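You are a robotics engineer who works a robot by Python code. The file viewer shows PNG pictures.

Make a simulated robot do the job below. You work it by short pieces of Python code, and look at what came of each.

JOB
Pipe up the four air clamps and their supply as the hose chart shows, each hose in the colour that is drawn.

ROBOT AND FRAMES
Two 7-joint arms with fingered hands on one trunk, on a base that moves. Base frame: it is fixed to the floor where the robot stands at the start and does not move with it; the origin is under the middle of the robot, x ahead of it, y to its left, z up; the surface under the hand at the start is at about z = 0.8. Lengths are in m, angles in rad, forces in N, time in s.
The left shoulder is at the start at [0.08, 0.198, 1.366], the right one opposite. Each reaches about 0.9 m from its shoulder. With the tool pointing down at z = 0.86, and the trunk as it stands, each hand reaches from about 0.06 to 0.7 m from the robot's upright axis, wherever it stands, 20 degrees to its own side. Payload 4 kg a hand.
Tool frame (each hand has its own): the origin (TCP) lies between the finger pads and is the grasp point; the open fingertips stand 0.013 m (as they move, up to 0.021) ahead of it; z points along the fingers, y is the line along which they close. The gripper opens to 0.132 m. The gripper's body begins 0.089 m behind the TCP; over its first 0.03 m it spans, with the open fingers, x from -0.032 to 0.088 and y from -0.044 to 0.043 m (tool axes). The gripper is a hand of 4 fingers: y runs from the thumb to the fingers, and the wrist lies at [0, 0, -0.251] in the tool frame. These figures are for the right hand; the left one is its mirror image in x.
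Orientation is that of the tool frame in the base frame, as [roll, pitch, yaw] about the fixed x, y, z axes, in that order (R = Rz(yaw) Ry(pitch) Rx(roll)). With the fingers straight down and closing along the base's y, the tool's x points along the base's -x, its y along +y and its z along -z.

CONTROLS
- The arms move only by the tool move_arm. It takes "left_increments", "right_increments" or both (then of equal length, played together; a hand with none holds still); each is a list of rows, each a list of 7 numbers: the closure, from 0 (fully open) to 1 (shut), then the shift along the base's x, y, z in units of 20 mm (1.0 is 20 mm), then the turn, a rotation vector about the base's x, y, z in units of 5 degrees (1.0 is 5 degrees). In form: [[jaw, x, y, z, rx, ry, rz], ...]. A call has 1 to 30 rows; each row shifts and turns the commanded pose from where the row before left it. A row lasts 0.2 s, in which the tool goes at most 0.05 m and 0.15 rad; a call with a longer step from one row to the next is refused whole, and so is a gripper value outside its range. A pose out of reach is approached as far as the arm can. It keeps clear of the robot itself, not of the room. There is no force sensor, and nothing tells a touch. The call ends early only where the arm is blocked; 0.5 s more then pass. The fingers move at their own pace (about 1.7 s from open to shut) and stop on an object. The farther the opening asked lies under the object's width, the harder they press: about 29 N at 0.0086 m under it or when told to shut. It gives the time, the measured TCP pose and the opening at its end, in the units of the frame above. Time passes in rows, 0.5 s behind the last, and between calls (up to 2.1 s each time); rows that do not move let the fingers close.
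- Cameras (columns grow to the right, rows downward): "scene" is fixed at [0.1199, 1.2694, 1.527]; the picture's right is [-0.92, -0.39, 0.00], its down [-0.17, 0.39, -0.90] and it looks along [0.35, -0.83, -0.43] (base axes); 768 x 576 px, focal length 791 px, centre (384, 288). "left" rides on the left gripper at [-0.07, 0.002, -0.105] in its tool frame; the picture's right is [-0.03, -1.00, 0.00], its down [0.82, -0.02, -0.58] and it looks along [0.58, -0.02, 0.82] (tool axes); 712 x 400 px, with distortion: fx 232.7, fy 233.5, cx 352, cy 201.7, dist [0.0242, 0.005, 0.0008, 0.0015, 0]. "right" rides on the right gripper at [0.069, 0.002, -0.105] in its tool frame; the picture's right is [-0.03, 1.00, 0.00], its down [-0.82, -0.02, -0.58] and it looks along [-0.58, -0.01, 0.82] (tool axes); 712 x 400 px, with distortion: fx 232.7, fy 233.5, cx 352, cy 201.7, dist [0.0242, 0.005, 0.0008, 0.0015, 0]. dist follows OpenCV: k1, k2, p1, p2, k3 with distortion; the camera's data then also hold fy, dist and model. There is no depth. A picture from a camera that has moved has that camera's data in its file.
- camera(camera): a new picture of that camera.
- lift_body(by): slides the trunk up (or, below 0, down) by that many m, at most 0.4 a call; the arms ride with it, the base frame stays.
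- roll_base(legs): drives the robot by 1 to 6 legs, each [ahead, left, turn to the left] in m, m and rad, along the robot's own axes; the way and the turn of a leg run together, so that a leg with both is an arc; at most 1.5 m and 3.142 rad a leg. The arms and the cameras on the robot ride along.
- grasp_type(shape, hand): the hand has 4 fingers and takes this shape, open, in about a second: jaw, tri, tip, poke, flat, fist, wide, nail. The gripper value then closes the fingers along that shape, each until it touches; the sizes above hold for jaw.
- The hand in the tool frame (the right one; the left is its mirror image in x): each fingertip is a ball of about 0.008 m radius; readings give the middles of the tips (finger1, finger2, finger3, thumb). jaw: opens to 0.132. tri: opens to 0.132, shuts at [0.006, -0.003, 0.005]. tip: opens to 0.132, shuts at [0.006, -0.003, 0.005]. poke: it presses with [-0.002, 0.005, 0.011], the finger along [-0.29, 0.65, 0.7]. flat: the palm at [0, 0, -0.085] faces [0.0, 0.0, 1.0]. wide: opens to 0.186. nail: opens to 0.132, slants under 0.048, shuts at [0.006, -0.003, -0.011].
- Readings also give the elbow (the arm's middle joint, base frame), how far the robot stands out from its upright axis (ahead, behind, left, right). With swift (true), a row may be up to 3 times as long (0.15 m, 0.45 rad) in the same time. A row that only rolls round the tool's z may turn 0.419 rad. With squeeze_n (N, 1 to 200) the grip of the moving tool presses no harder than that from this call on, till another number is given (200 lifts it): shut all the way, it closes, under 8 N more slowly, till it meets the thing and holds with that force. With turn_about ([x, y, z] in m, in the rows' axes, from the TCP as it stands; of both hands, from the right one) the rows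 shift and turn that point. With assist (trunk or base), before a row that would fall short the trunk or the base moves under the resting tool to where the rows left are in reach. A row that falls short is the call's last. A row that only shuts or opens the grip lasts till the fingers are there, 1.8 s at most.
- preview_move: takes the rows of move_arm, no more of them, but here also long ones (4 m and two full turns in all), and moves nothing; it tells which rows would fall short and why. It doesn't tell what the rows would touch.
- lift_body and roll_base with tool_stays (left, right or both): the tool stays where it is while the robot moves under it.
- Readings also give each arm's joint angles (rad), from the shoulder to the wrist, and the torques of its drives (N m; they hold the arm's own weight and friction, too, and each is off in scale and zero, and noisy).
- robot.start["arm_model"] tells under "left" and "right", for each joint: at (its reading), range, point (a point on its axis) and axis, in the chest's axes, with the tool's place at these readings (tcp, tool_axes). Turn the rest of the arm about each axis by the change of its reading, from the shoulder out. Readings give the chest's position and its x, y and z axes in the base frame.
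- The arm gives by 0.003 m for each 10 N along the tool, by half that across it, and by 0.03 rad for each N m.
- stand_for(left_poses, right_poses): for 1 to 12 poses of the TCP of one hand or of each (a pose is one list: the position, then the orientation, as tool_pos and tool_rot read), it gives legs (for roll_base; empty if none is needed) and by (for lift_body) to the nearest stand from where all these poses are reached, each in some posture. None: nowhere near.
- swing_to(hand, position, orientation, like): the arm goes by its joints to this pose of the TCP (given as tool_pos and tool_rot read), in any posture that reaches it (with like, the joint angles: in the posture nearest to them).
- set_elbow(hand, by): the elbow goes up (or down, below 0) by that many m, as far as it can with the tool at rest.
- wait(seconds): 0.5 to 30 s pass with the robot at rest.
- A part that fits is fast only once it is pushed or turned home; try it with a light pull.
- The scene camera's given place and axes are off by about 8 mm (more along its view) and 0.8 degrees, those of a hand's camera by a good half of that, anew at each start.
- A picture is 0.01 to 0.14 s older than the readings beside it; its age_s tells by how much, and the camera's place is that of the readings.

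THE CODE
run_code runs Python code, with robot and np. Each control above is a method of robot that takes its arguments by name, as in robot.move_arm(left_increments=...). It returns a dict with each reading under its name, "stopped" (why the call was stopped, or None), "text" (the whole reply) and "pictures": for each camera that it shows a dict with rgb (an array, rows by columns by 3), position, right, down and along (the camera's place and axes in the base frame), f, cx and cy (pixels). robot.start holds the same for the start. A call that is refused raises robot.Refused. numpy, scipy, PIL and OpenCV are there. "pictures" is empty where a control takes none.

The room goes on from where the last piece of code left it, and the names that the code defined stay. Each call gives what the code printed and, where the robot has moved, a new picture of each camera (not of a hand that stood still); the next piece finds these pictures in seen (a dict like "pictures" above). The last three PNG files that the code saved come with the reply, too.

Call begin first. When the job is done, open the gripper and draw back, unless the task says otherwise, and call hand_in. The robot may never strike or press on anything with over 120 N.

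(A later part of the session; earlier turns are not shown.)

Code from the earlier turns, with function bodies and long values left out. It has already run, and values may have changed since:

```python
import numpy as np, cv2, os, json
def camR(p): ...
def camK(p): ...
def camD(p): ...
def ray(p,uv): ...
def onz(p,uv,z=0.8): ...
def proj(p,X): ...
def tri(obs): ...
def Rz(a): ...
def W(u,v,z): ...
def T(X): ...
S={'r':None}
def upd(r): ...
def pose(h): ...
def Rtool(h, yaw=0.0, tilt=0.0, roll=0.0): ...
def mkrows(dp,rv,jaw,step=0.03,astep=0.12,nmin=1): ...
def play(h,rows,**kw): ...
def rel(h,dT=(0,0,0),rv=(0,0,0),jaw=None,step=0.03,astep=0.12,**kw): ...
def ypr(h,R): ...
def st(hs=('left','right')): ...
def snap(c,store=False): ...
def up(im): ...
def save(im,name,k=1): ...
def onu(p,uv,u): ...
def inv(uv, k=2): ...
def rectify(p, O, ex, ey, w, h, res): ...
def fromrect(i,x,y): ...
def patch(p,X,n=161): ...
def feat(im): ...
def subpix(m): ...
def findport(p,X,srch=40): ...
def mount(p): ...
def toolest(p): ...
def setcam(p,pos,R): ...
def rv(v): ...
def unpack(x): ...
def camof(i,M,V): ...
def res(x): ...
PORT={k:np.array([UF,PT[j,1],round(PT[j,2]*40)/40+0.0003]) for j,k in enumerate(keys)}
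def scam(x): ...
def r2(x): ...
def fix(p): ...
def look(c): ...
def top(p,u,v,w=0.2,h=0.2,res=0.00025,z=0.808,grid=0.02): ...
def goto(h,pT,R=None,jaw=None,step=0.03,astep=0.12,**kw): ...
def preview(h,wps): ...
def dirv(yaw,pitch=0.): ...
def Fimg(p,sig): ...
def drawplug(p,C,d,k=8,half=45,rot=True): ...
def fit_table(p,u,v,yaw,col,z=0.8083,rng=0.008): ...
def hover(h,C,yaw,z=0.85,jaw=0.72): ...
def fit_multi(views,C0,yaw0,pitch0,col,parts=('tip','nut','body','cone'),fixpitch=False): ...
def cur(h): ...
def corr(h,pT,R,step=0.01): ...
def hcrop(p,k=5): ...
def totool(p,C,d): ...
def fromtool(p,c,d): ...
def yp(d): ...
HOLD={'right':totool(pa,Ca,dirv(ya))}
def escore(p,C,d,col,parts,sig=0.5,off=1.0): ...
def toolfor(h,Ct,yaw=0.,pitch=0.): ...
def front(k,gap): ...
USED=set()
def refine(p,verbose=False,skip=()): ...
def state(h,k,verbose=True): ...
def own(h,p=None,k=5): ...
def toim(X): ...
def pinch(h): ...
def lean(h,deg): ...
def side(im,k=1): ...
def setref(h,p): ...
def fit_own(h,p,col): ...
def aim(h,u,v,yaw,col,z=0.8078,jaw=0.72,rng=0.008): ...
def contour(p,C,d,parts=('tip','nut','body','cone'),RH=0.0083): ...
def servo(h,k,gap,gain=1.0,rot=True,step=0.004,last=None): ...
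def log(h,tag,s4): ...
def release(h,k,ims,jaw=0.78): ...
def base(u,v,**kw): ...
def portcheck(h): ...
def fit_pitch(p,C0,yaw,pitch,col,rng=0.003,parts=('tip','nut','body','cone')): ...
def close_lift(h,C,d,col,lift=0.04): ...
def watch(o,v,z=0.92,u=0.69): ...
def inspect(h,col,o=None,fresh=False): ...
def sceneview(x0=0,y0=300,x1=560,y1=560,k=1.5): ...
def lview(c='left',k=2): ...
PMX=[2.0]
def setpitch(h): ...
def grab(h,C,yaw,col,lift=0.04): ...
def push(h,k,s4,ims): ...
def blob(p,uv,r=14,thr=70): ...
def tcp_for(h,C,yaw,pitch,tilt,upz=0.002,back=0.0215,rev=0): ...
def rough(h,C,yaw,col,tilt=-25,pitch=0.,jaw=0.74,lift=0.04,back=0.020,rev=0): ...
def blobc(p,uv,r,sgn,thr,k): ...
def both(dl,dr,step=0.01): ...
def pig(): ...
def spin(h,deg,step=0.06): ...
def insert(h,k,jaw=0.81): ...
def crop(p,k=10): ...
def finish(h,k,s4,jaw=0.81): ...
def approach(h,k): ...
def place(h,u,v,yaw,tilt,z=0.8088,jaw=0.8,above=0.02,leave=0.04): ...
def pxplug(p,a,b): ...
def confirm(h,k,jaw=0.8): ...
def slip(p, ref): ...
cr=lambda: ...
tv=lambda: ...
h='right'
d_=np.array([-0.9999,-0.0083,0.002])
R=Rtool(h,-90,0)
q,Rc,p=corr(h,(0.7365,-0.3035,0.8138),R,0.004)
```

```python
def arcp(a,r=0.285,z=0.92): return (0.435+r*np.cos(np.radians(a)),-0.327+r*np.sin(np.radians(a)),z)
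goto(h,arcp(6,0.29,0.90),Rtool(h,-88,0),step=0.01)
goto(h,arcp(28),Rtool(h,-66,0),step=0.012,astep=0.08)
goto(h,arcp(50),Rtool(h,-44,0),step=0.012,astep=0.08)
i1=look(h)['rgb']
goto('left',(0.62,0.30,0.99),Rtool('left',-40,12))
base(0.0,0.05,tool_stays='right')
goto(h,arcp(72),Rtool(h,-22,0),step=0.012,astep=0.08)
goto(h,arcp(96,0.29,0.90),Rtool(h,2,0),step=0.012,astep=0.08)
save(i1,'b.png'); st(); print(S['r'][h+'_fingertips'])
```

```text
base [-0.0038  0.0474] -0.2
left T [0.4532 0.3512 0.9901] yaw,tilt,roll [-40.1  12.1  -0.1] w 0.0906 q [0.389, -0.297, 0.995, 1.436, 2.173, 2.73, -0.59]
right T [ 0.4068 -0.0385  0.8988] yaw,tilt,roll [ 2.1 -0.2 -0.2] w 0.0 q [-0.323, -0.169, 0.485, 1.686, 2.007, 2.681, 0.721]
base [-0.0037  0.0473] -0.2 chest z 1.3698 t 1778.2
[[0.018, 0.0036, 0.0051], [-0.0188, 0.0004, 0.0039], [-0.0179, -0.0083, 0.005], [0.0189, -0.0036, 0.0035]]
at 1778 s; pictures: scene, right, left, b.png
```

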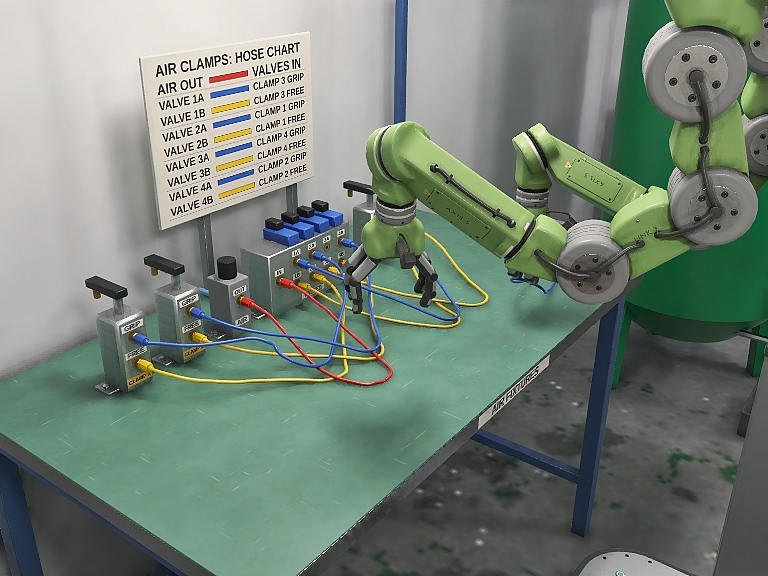

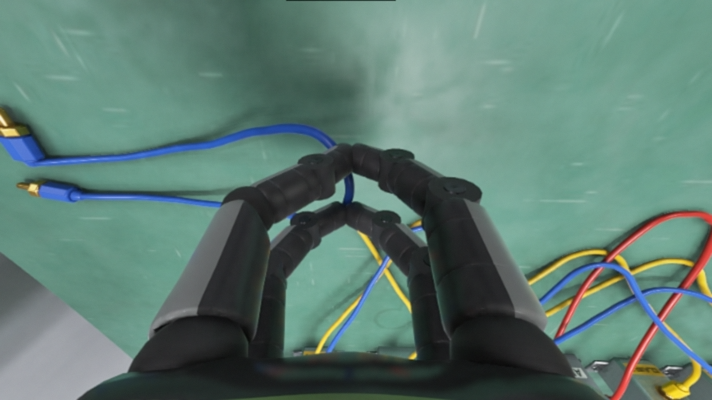

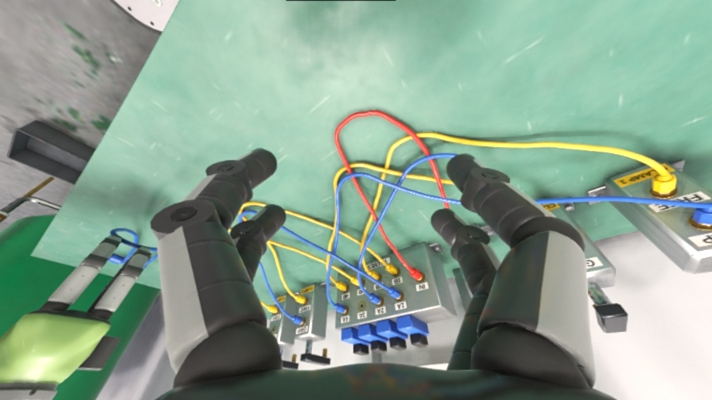

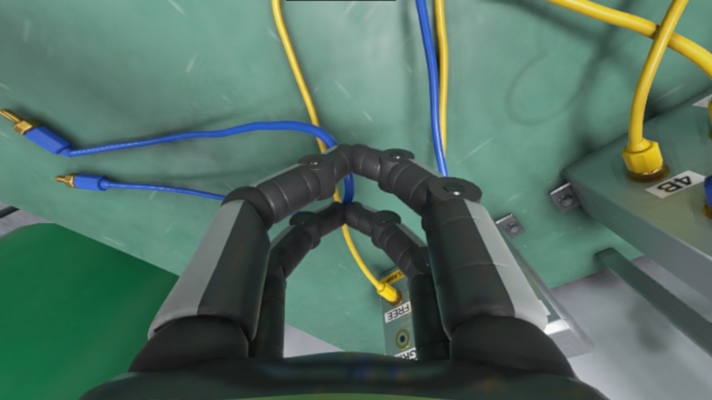

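```python
goto(h,(0.405,0.0,0.835),Rtool(h,2,0),step=0.01)
base(0.0,0.17)
corr(h,(0.405,0.15,0.822),Rtool(h,0,0),0.008)
rel(h,jaw=0.8,squeeze_n=200); upd(robot.wait(seconds=0.5)); rel(h,(0,0,0.05),step=0.01)
goto(h,(0.42,-0.10,0.90),Rtool(h,-90,0),jaw=0.74); upd(robot.wait(seconds=0.5))
p=look(h); save(top(p,0.42,-0.16,0.24,0.2,0.00025),'a.png'); st()
```

```text
base [-0.0008  0.1658] -0.1
left T [0.4573 0.4708 0.9898] yaw,tilt,roll [-40.2  12.1   0.1] w 0.0906 q [0.389, -0.298, 0.995, 1.436, 2.173, 2.73, -0.59]
right T [ 0.4232 -0.0997  0.8994] yaw,tilt,roll [-90.2   0.1   0.2] w 0.033 q [0.202, -0.077, 0.318, 1.791, 1.955, 2.744, 1.751]
base [-0.0008  0.1656] -0.1 chest z 1.3693 t 1791.7
at 1792 s; pictures: scene, right, left, a.png
```

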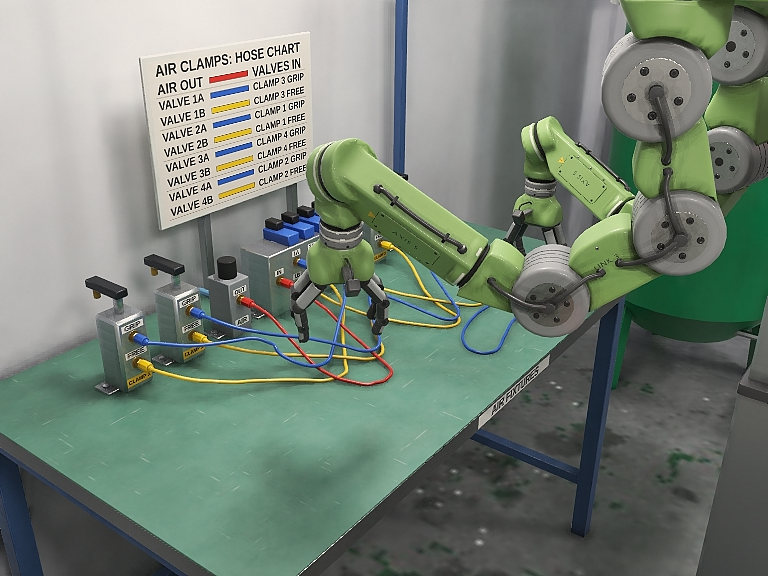

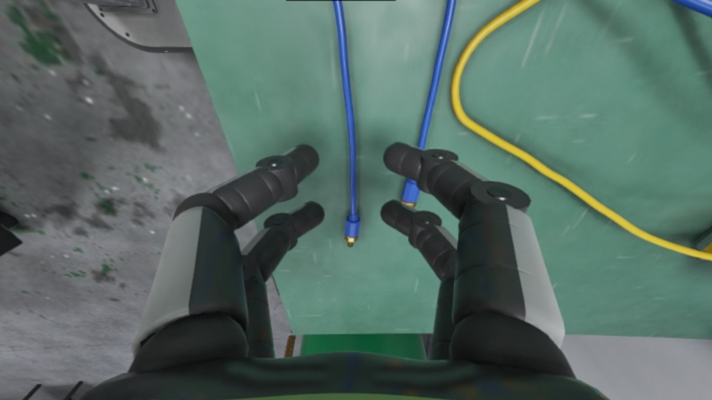

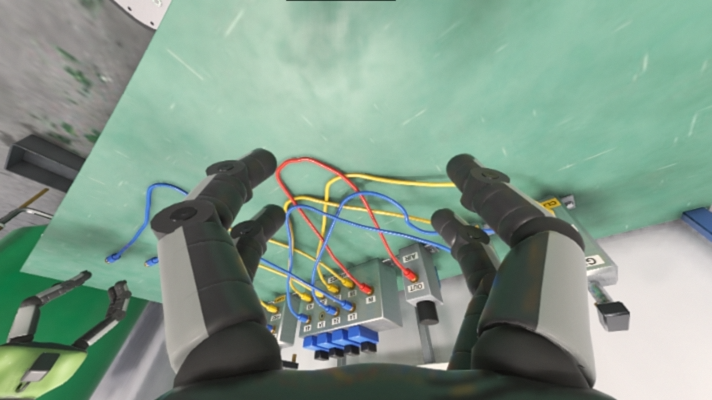

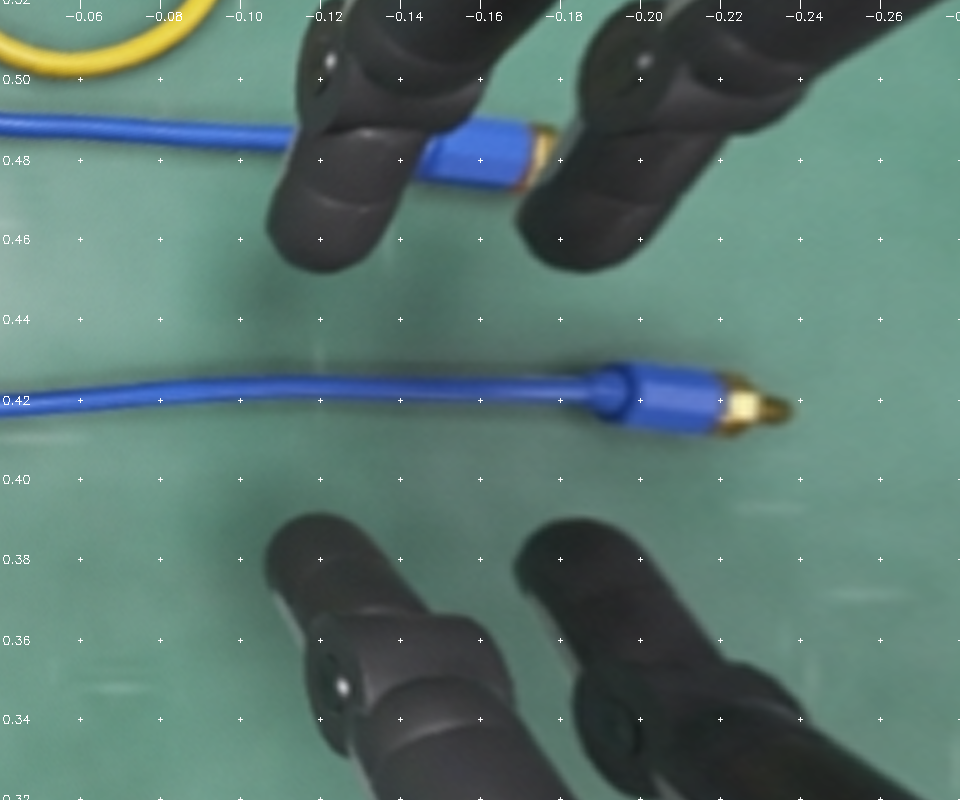

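```python
C,yw,s_,im1=aim(h,0.481,-0.178,-92,'b',jaw=0.75)
save(im1,'b.png'); assert s_>0.28
im2=grab(h,C,yw,'b'); save(im2,'c.png')
goto(h,(0.54,-0.12,0.92),Rtool(h,-70,0),step=0.02)
goto(h,(0.60,-0.07,0.95),Rtool(h,-45,0),step=0.02)
base(0.167,0.15,tool_stays='right')
goto(h,(0.665,-0.025,0.955),Rtool(h,0,0),step=0.02)
goto('left',(0.64,0.30,0.98),Rtool('left',-45,10),jaw=0.3)
goto('left',(0.67,0.17,0.96),Rtool('left',-80,15))
goto('left',(0.68,0.115,0.94),Rtool('left',-90,15)); upd(robot.wait(seconds=0.5))
HB=HOLD[h]
save(inspect(h,'b'),'a.png'); st()
```

```text
fit [ 0.4792 -0.1773  0.8078] -95.6 0.41
fit [ 0.4793 -0.1766  0.8078] -95.8 0.35
grasp at [ 0.4838 -0.1385  0.8152] want [ 0.4834 -0.1363]
hold (array([-0.04  ,  0.0001,  0.0048]), array([-0.9998,  0.0029, -0.022 ])) 0.25 [[0.0175, 0.0072, 0.0022], [-0.0187, 0.0118, 0.0025], [-0.0179, -0.0129, 0.0035], [0.0188, -0.0081, 0.0021]]
base [0.1716 0.1557] -0.9
inspect: tip change mm [-1.  -0.2 -0.5] yaw,pitch [0.  1.4] -> -0.2 -0.7 score 0.38 slip [-0.06 -0.1   0.83]
hold (array([-0.039 , -0.0001,  0.0048]), array([-0.9999, -0.0015,  0.0137]))
left T [0.6787 0.1154 0.9417] yaw,tilt,roll [-90.3  15.3  -0.2] w 0.0906 q [-0.367, 0.141, 0.588, 1.227, 2.532, 2.344, -0.414]
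right T [ 0.6624 -0.0263  0.9528] yaw,tilt,roll [-0.1  0.2  0.4] w 0.013 q [-0.045, -0.145, 0.937, 1.206, 2.044, 2.648, 0.51]
base [0.1714 0.1558] -0.9 chest z 1.3714 t 1815.0
at 1815 s; pictures: scene, right, left, b.png, c.png, a.png
```

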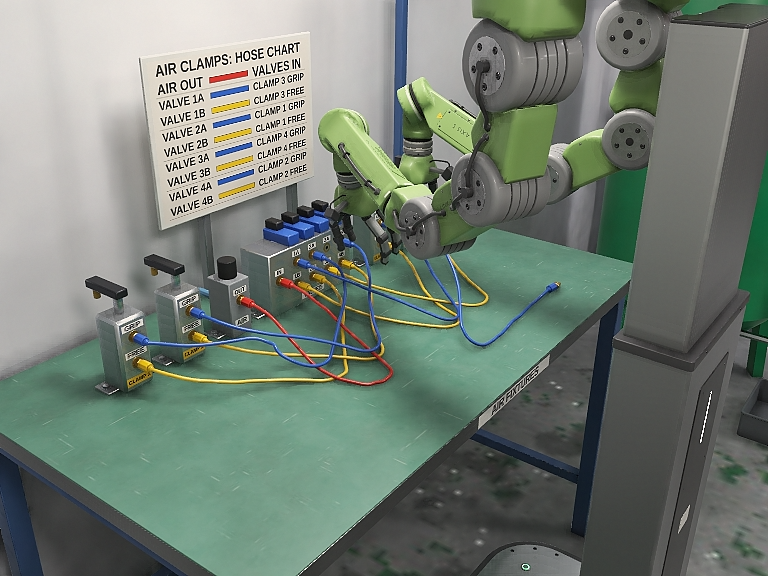

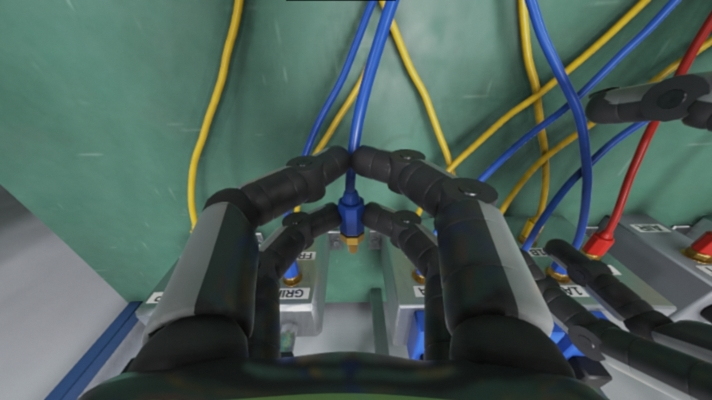

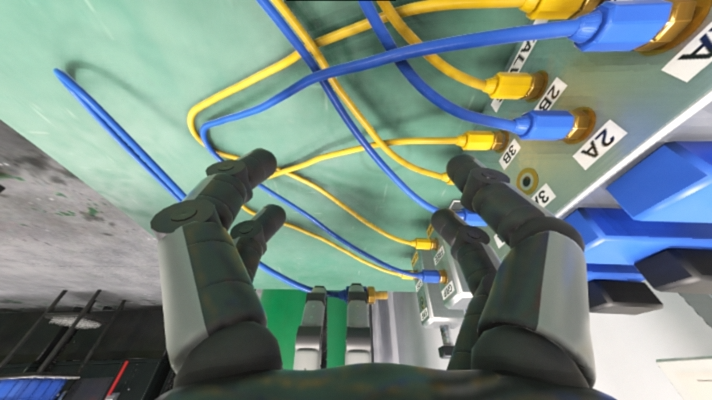

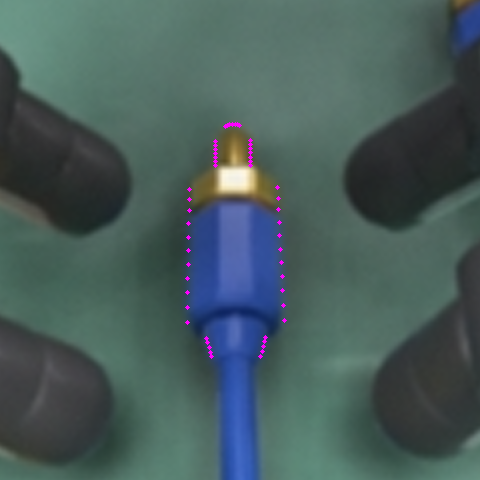

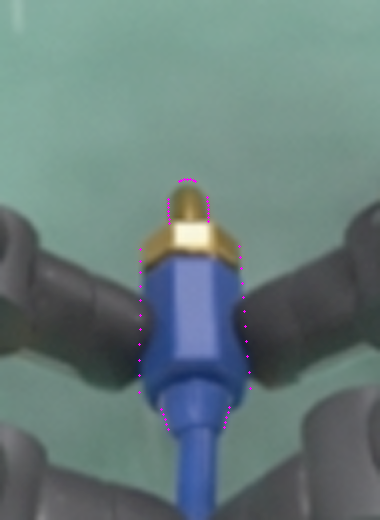

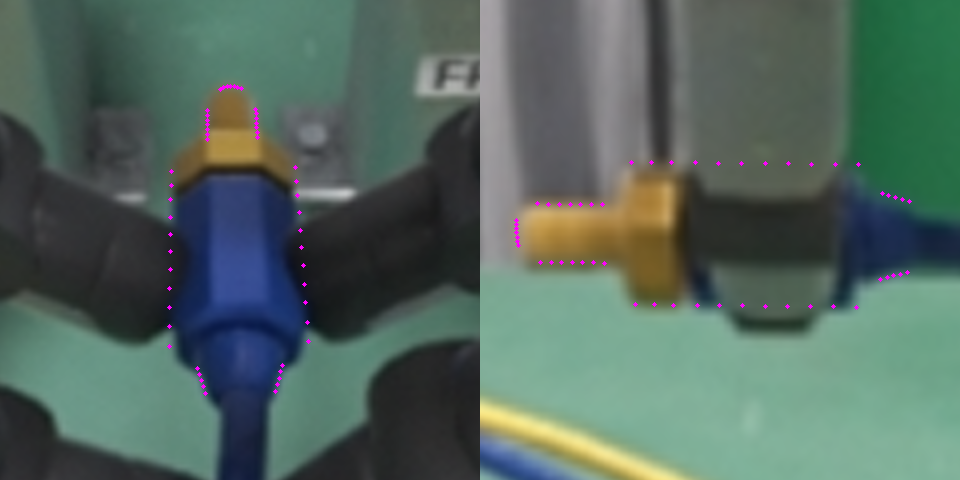

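```python
rel('left',(-0.02,0.0,0.03)); goto('left',(0.64,0.33,0.975),Rtool('left',-90,15))
d_=np.array([-0.9999,-0.0015,0.004]); HOLD[h]=(np.array([-0.0388,-0.0001,0.0047]),d_/np.linalg.norm(d_)); setref(h,look(h))
goto(h,(0.68,0.093,0.95),Rtool(h,0,0),step=0.015)
PMX[0]=1.0
print(insert(h,'3A',jaw=0.81)); st()
```

```text
SHORT left 0.0074 0.004 ["left joints allow a turn about the tool's z of: [2.094, -4.189]"]
way [array([-0.09, -0.12,  0.93]), array([ 0.09, -0.08,  0.98])]
20     tip [-20.2   0.4  -0.5] yp [0.3 0.1] slip [0.04 0.04 0.98] tq 13.71 -0.12
0.012  tip [-12.6   0.1   0. ] yp [0.3 0.1] slip [-0.05  0.01  0.99] tq 14.75 -0.11
0.006  tip [-7.2 -0.9 -0.3] yp [0.3 0.1] slip [0.03 0.01 0.99] tq 15.31 -0.12
0.0025 tip [-2.4  0.3  0.9] yp [0.4 0.1] slip [0.01 0.02 0.99] tq 14.9 -0.08
total slip [ 0.03 -0.12]
c2:0.2(1.2,-0.8)s-0.0 t15 | c6:4.1(0.4,0.5)s-0.3 t17 | c10:8.0(-0.8,-1.9)s-0.6 t18 | c13:9.5(-0.3,0.1)s-0.6 t21 | c16:10.4(0.2,0.4)s-1.1 t21 | c18:13.2(-0.0,0.4)s-1.1 t21 | c20:14.2(0.2,0.9)s-1.0 t22 | pull:14.2(0.2,1.1)s0.1 t13
depth 13.4 OK
True
left T [0.6388 0.3273 0.9677] yaw,tilt,roll [-90.2  15.1   0. ] w 0.0906 q [0.115, -0.297, 1.086, 1.215, 2.281, 2.702, -1.136]
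right T [0.7314 0.0935 0.9697] yaw,tilt,roll [ 0.4  0.8 -0.1] w 0.0252 q [-0.284, 0.305, 0.592, 1.086, 2.086, 2.585, 0.791]
base [0.1714 0.1558] -0.9 chest z 1.3708 t 1838.5
at 1838 s; pictures: scene, right, left, a.png
```

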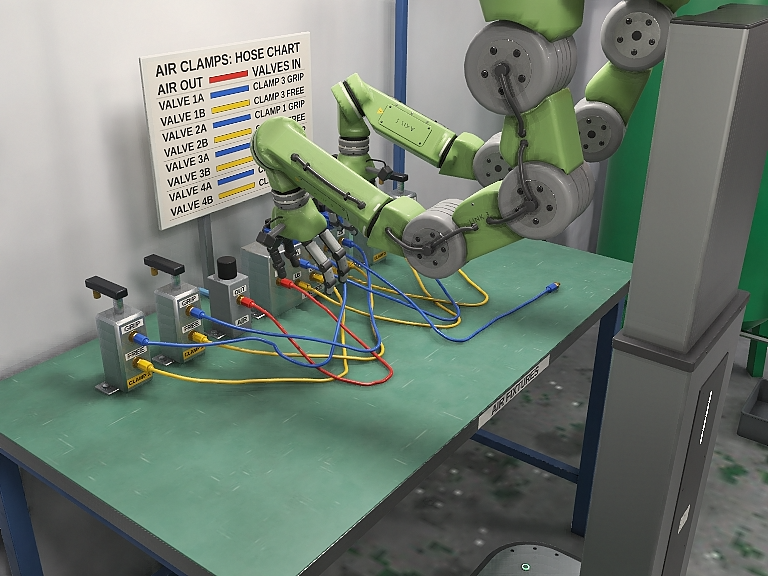

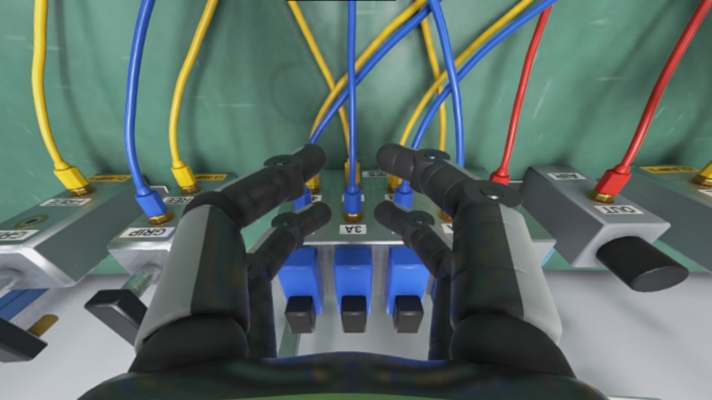

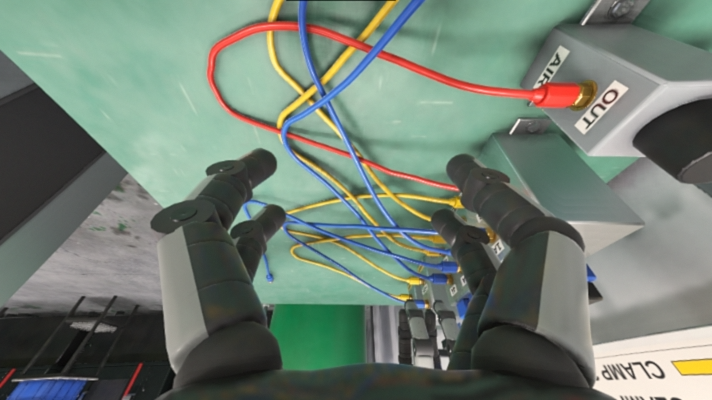

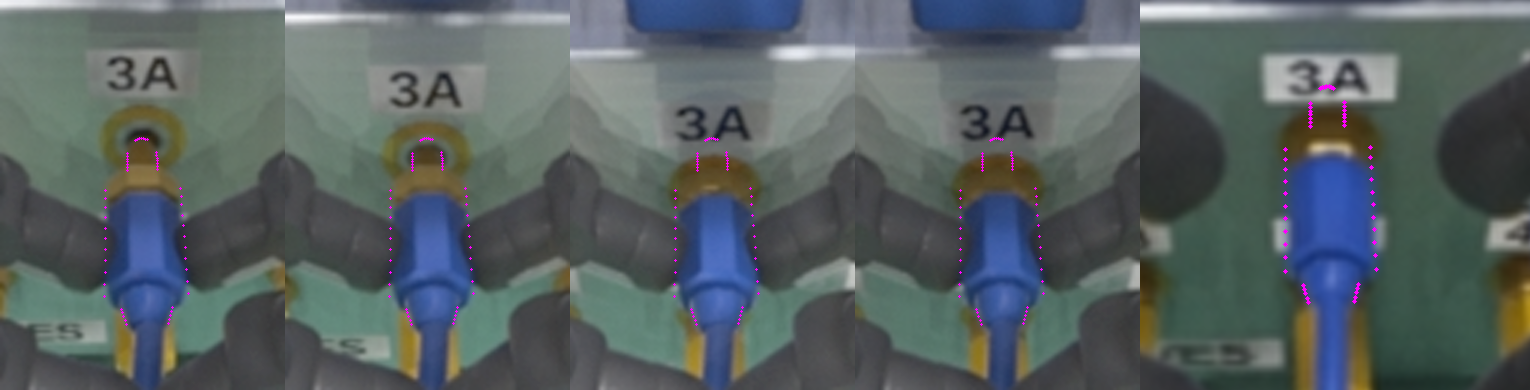

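```python
goto(h,(0.65,0.02,0.98),Rtool(h,0,6),jaw=0.74)
goto('left',(0.62,0.36,0.99),Rtool('left',-40,12))
base(-0.02,0.02)
goto(h,(0.425,-0.17,0.92),Rtool(h,-60,0))
goto(h,(0.422,-0.18,0.88),Rtool(h,-95,0)); upd(robot.wait(seconds=0.5))
p=look(h); save(top(p,0.42,-0.20,0.2,0.16,0.00025),'a.png'); st(h)
```

```text
base [-0.0239  0.023 ] -0.4
right T [ 0.4227 -0.1834  0.8805] yaw,tilt,roll [-94.8   0.3   0. ] w 0.0333 q [-0.002, -0.023, 0.251, 1.728, 2.108, 2.555, 2.187]
base [-0.0238  0.023 ] -0.4 chest z 1.3748 t 1848.5
at 1849 s; pictures: scene, right, left, a.png
```

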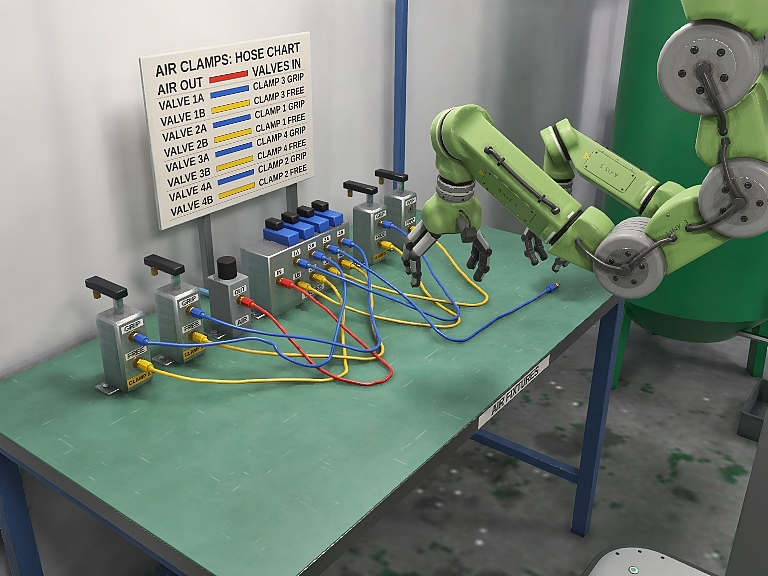

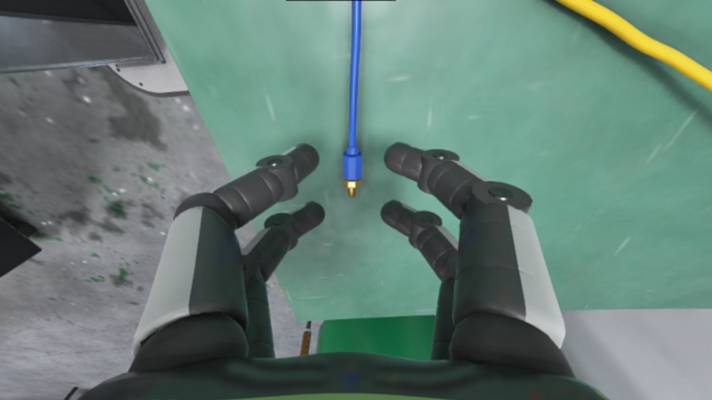

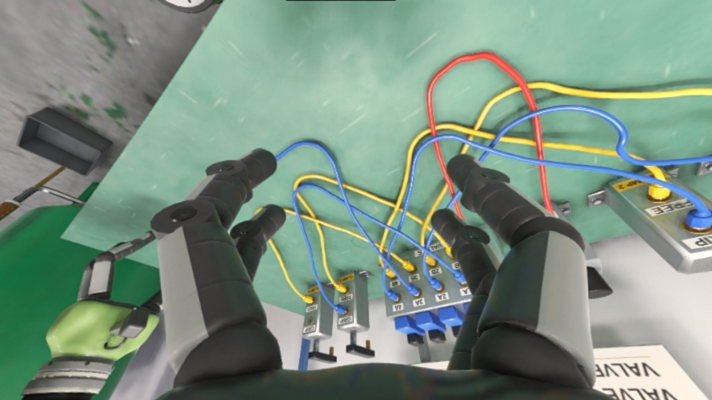

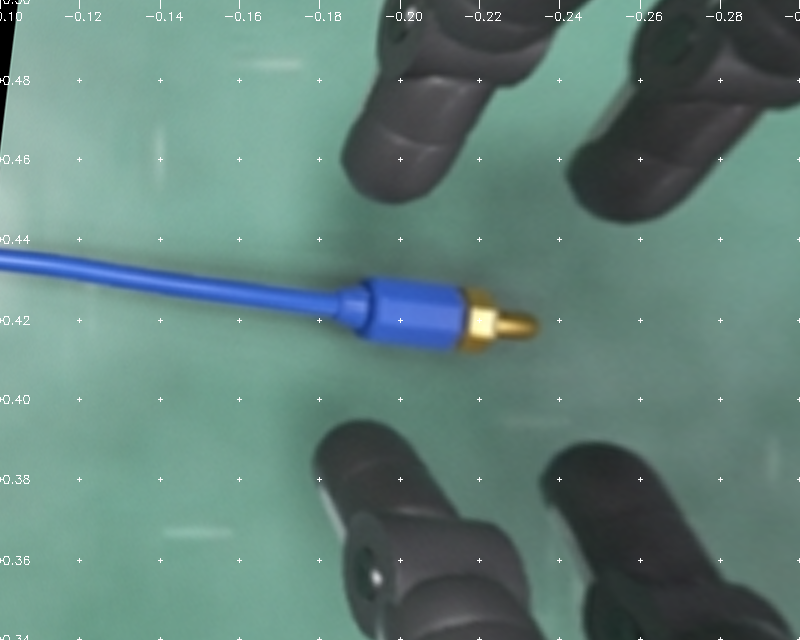

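```python
C,yw,s_,im1=aim(h,0.4195,-0.221,-96,'b',jaw=0.74)
save(im1,'b.png'); assert s_>0.28
im2=grab(h,C,yw,'b'); save(im2,'c.png')
goto(h,(0.45,-0.18,0.91),Rtool(h,-70,0),step=0.02)
goto(h,(0.47,-0.17,0.945),Rtool(h,-35,0),step=0.02)
base(0.167,-0.03)
goto(h,(0.665,-0.275,0.945),Rtool(h,0,0),step=0.02)
goto('left',(0.64,0.05,0.98),Rtool('left',-50,10),jaw=0.3)
goto('left',(0.67,-0.08,0.96),Rtool('left',-80,15))
goto('left',(0.68,-0.135,0.935),Rtool('left',-90,15)); upd(robot.wait(seconds=0.5))
HB=HOLD[h]
save(inspect(h,'b'),'a.png'); st()
```

```text
fit [ 0.4186 -0.2212  0.8078] -96.4 0.4
fit [ 0.4187 -0.2211  0.8078] -96.6 0.36
grasp at [ 0.4239 -0.1809  0.8147] want [ 0.4234 -0.1809]
hold (array([-0.041 , -0.0005,  0.0048]), array([-0.9992, -0.0327, -0.022 ])) 0.31 [[0.0173, 0.0079, 0.0069], [-0.0182, 0.012, 0.0039], [-0.0175, -0.013, 0.0037], [0.019, -0.0062, 0.006]]
base [ 0.1702 -0.033 ] -0.3
inspect: tip change mm [-0.5  0.6  1.2] yaw,pitch [-2.   1.4] -> -0.9 2.3 score 0.47 slip [ 0.2  -0.09  0.88]
hold (array([-0.0405, -0.0001,  0.0038]), array([-0.9992, -0.0138, -0.0388]))
left T [ 0.6804 -0.1335  0.9325] yaw,tilt,roll [-89.6  14.9  -0. ] w 0.0906 q [-0.496, 0.281, 0.466, 1.164, 2.587, 2.217, -0.215]
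right T [ 0.6631 -0.2749  0.9451] yaw,tilt,roll [-0.2  0.2  0.1] w 0.0007 q [0.099, -0.105, 0.843, 1.267, 2.023, 2.669, 0.346]
base [ 0.17  -0.033] -0.3 chest z 1.3687 t 1870.1
at 1870 s; pictures: scene, right, left, b.png, c.png, a.png
```

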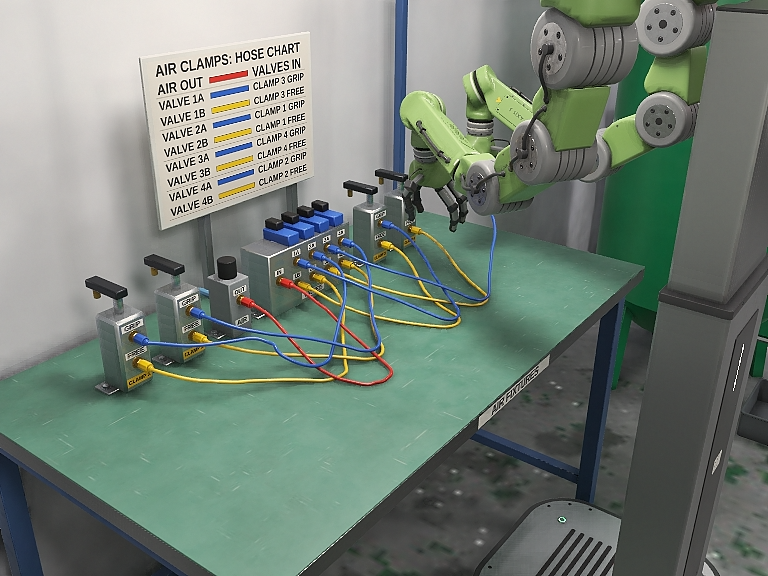

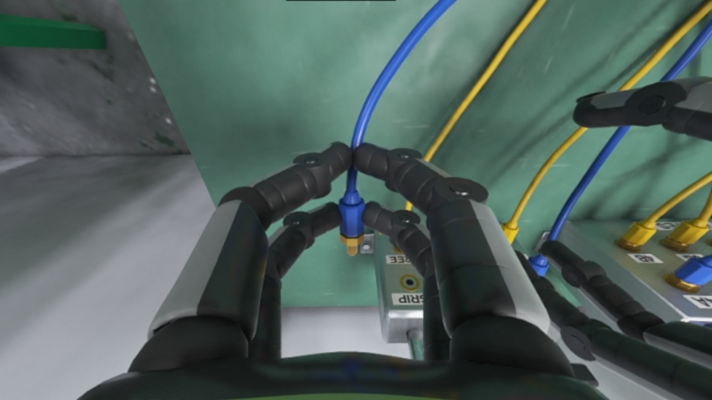

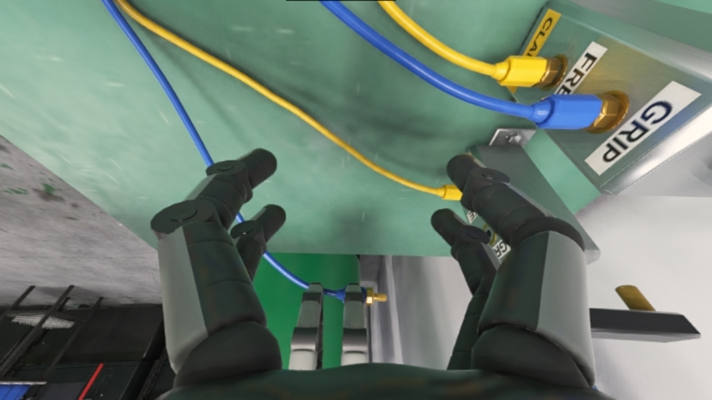

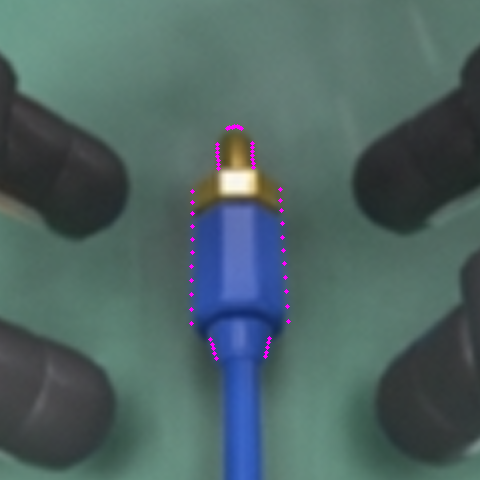

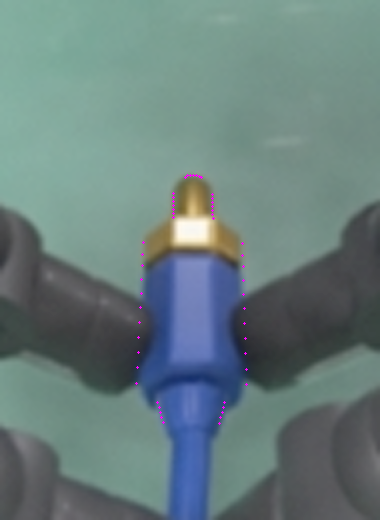

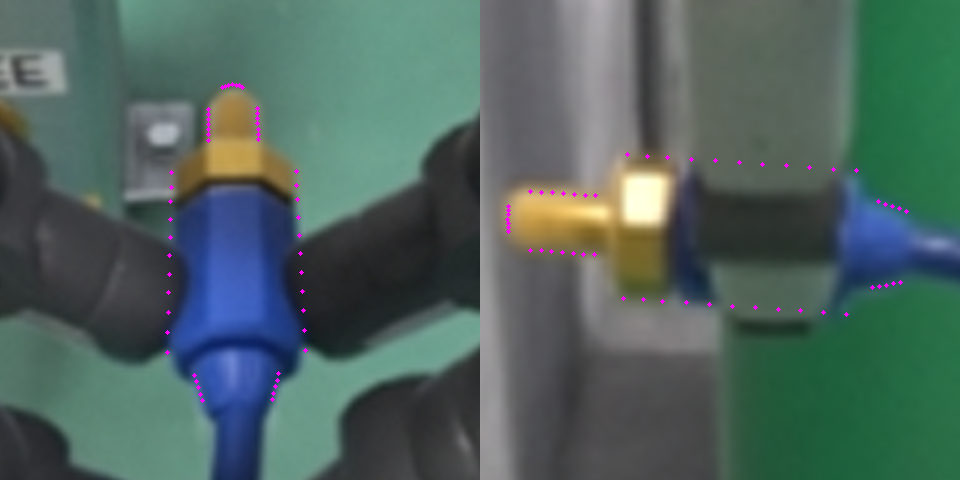

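```python
rel('left',(-0.02,0.0,0.03)); goto('left',(0.64,0.03,0.97),Rtool('left',-90,15))
PMX[0]=2.2
print(insert(h,'C4G',jaw=0.78)); st(); print(sorted(USED),len(USED))
```

```text
way [array([-0.08,  0.06,  0.99]), array([ 0.  , -0.03,  0.98])]
20     tip [-20.2   0.5   0.1] yp [-0.3  1.9] slip [-0.04 -0.02  0.99] tq 12.9 -0.14
0.012  tip [-12.8  -0.8  -0.8] yp [-0.2  1.9] slip [ 0.   -0.01  1.  ] tq 13.02 -0.05
0.006  tip [-6.   0.8 -1.4] yp [-0.3  1.9] slip [-0.01 -0.    1.  ] tq 13.43 -0.03
0.0025 tip [-1.8 -2.  -0.1] yp [-0.3  1.9] slip [ 0.   -0.01  1.  ] tq 13.63 0.03
again  tip [0.2 0.9 1.3] yp [-0.2  2. ] slip [-0.01  0.01  1.  ] tq 13.78 0.05
total slip [-0.14 -0.  ]
c4:2.5(-0.1,0.7)s0.0 t14 | c8:5.2(0.5,-0.9)s-0.4 t16 | c12:8.8(-0.2,0.2)s-0.5 t17 | c15:9.4(-0.1,0.5)s-0.6 t19 | c18:9.9(-0.1,0.0)s-0.9 t21 | c20:10.9(-0.6,-1.3)s-1.4 t22 | c22:11.9(0.6,-1.0)s-1.4 t23 | c24:15.5(0.5,-0.2)s-0.9 t22 | c26:15.7(0.3,0.1)s-0.9 t24 | pull:13.8(-0.0,3.2)s0.9 t11
depth 15.0 OK
True
left T [0.6382 0.0297 0.9675] yaw,tilt,roll [-90.   14.9  -0. ] w 0.0906 q [-0.176, -0.176, 0.881, 1.36, 2.307, 2.662, -0.806]
right T [ 0.7312 -0.215   0.97  ] yaw,tilt,roll [0.5 0.1 0.3] w 0.0287 q [-0.035, 0.194, 0.728, 1.075, 2.044, 2.644, 0.492]
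base [ 0.17  -0.033] -0.3 chest z 1.3665 t 1893.2
['1A', '1B', '2A', '2B', '3A', '3B', '4A', '4B', 'C1F', 'C1G', 'C2F', 'C2G', 'C3F', 'C3G', 'C4F', 'C4G', 'IN', 'OUT'] 18
at 1893 s; pictures: scene, right, left, a.png
```

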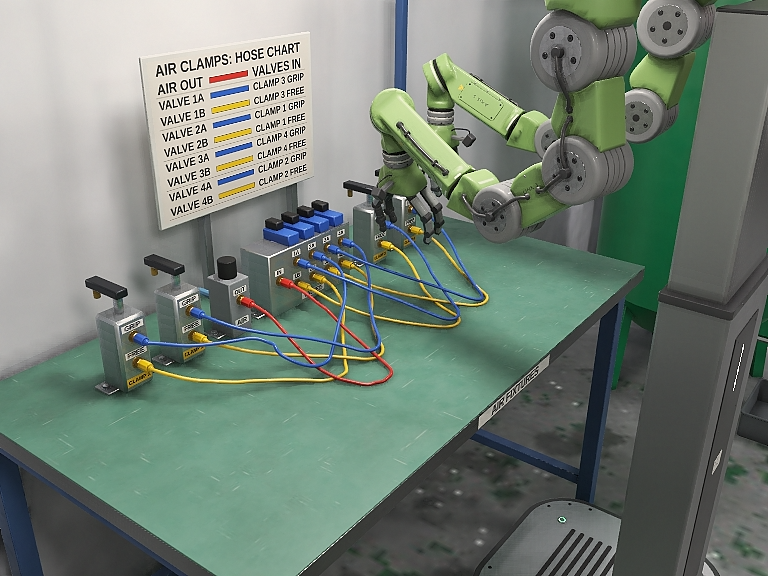

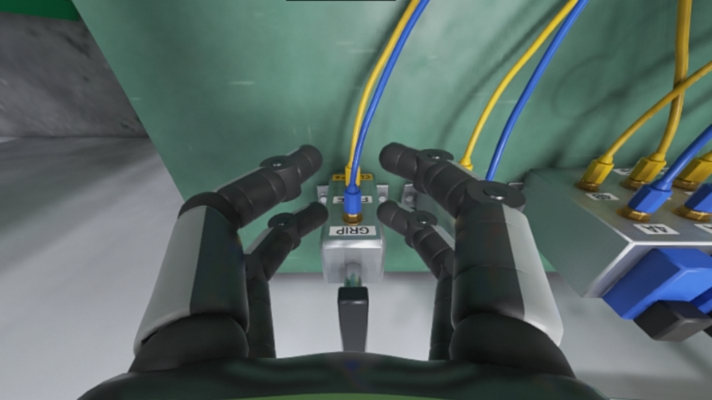

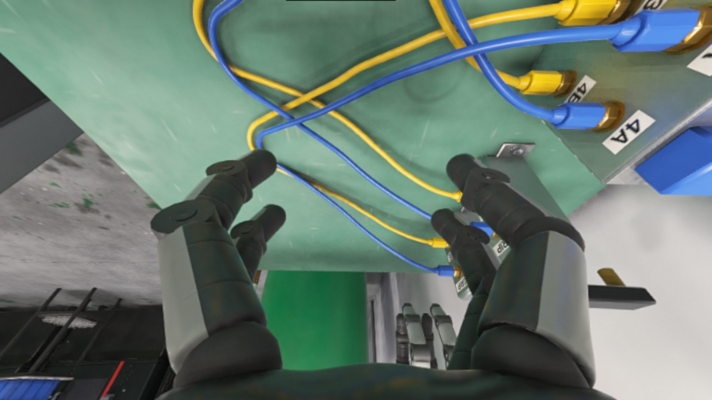

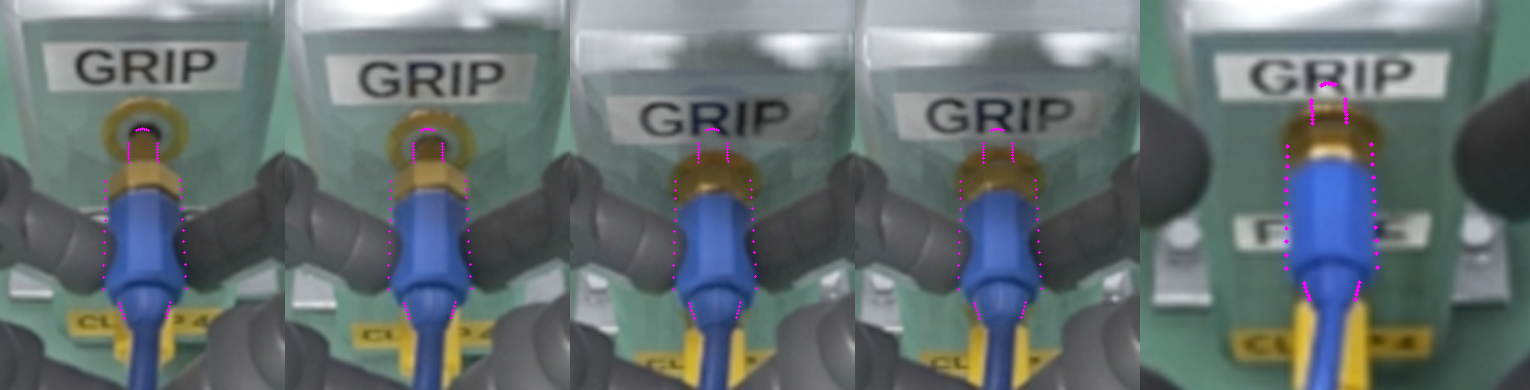

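```python
goto('right',(0.65,-0.22,0.98),Rtool('right',0,8),jaw=0.3)
goto('left',(0.64,0.08,0.985),Rtool('left',-20,8),jaw=0.81)
base(0.167,0.06)
h='left'; R=Rtool(h,0,0)
goto(h,(0.73,0.138,0.965),R,step=0.015)
corr(h,(0.760,0.138,0.93),R,0.008)
q,Rc,p=corr(h,(0.7635,0.138,0.9045),R,0.004); print(q,S['r'][h+'_joint torques'])
i1=side(p['rgb'][160:300,290:420][::-1,::-1],3)
rel(h,jaw=0.9); rel(h,jaw=1.0); upd(robot.wait(seconds=0.5))
p0=look(h); t0=S['r'][h+'_joint torques'][1]; u0=T(pose(h)[0]); print(u0,t0,S['r'][h+'_fingertips'])
rel(h,(-0.006,0,0),step=0.002); upd(robot.wait(seconds=0.5)); p1=look(h); print('pulled 6 mm:',T(pose(h)[0])-u0,S['r'][h+'_joint torques'][1]-t0)
rel(h,(0.006,0,0),step=0.002)
rel(h,jaw=0.81); upd(robot.wait(seconds=0.5)); rel(h,(-0.004,0,0.02),step=0.008); rel(h,(-0.03,0,0.045),step=0.015)
cr=lambda p: side(p['rgb'][160:300,290:420][::-1,::-1],3)
save(np.hstack([i1,cr(p0),cr(p1),cr(look(h))]),'a.png')
```

```text
base [0.1668 0.0645] -0.6
[0.7628 0.1371 0.9047] [0.33, 15.01, 9.81, 5.1, 0.17, -0.32, 0.08]
[0.7626 0.1377 0.9045] 15.44 [[-0.0182, 0.008, 0.0057], [0.0191, 0.0107, 0.004], [0.0172, -0.0125, 0.0043], [-0.0191, -0.008, 0.0072]]
pulled 6 mm: [-0.0018  0.0003  0.001 ] -5.369999999999999
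at 1915 s; pictures: scene, right, left, a.png
```

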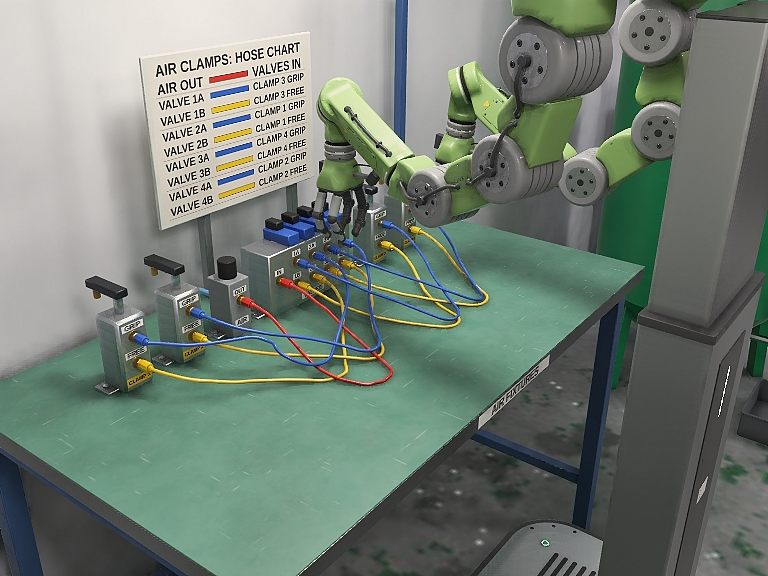

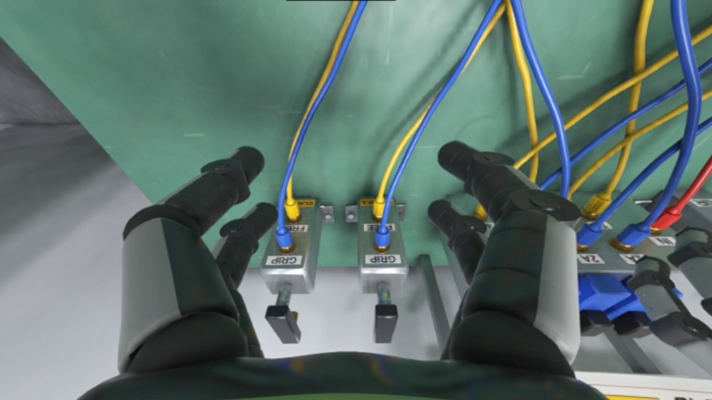

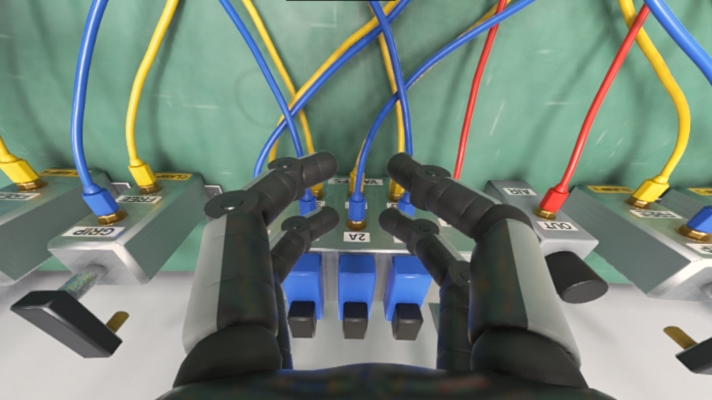

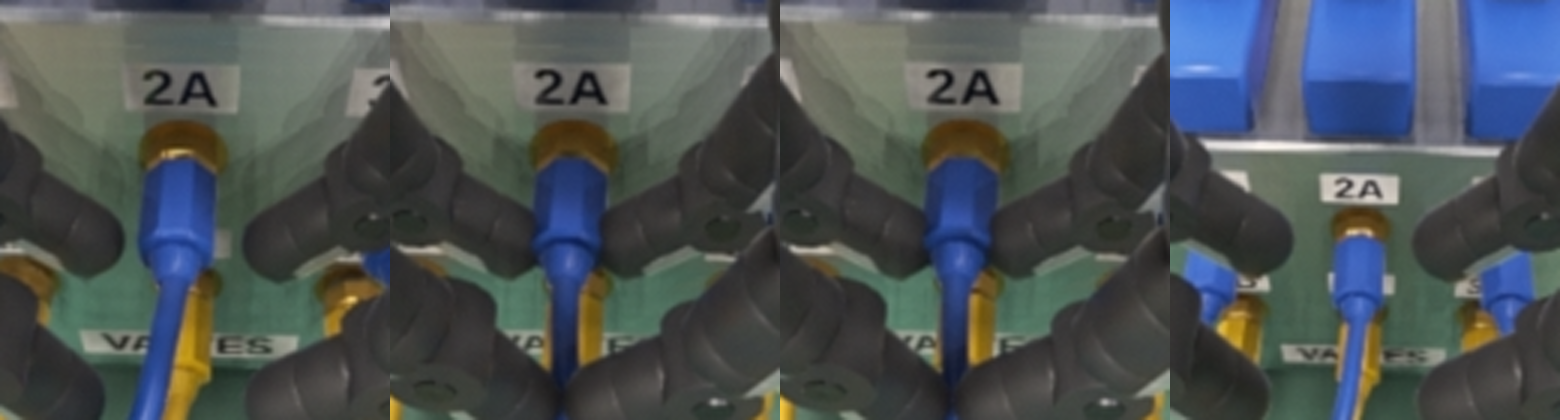

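```python
goto('left',(0.66,0.14,0.985),Rtool('left',-30,10),jaw=0.3)
goto('right',(0.60,-0.36,0.99),Rtool('right',0,10))
def zoom(p,k,z=None,w=38,hh=30,kk=4):
    x,y=proj(p,W(*(PORT[k]-[0.012,0,0]))); x,y=int(x),int(y)
    im=np.pad(p['rgb'],((60,60),(60,60),(0,0)))[y+60-hh:y+60+hh,x+60-w:x+60+w][::-1,::-1]
    im=cv2.resize(im,None,fx=kk,fy=kk,interpolation=cv2.INTER_CUBIC); cv2.putText(im,k,(4,20),0,0.7,(255,255,255),2); return im
Z={}
def shot(v,keys):
    goto('left',(0.68,v,0.965),Rtool('left',-90,15)); upd(robot.wait(seconds=0.5)); p=look('left')
    for k in keys: Z[k]=zoom(p,k)
base(0.167,0.0)
shot(-0.09,['C3G','C3F']) 
goto('right',(0.52,-0.48,0.99),Rtool('right',0,10))
shot(-0.20,['C4G','C4F'])
shot(0.05,['4A','4B']); shot(0.095,['3A','3B']); shot(0.14,['2A','2B']); shot(0.19,['1A','1B'])
goto('right',(0.58,-0.30,0.99),Rtool('right',0,10))
rel('left',(-0.03,0,0.02)); base(0.167,0.2)
shot(0.345,['OUT']); shot(0.24,['IN']); 
rel('left',(-0.03,0,0.02)); base(0.167,0.40)
shot(0.47,['C2G','C2F']); shot(0.59,['C1G','C1F'])
rows=[['C1G','C2G','OUT','C3G','C4G'],['C1F','C2F','IN','C3F','C4F']]
save(np.vstack([np.hstack([Z[k] for k in r]) for r in rows]),'a.png')
save(np.vstack([np.hstack([Z[k] for k in r]) for r in [['1A','2A','3A','4A'],['1B','2B','3B','4B']]]),'b.png')
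```

```text
base [0.1687 0.0018] -0.5
base [0.1637 0.1998] -0.5
base [0.1679 0.3983] -0.3
at 1952 s; pictures: scene, right, left, a.png, b.png
```

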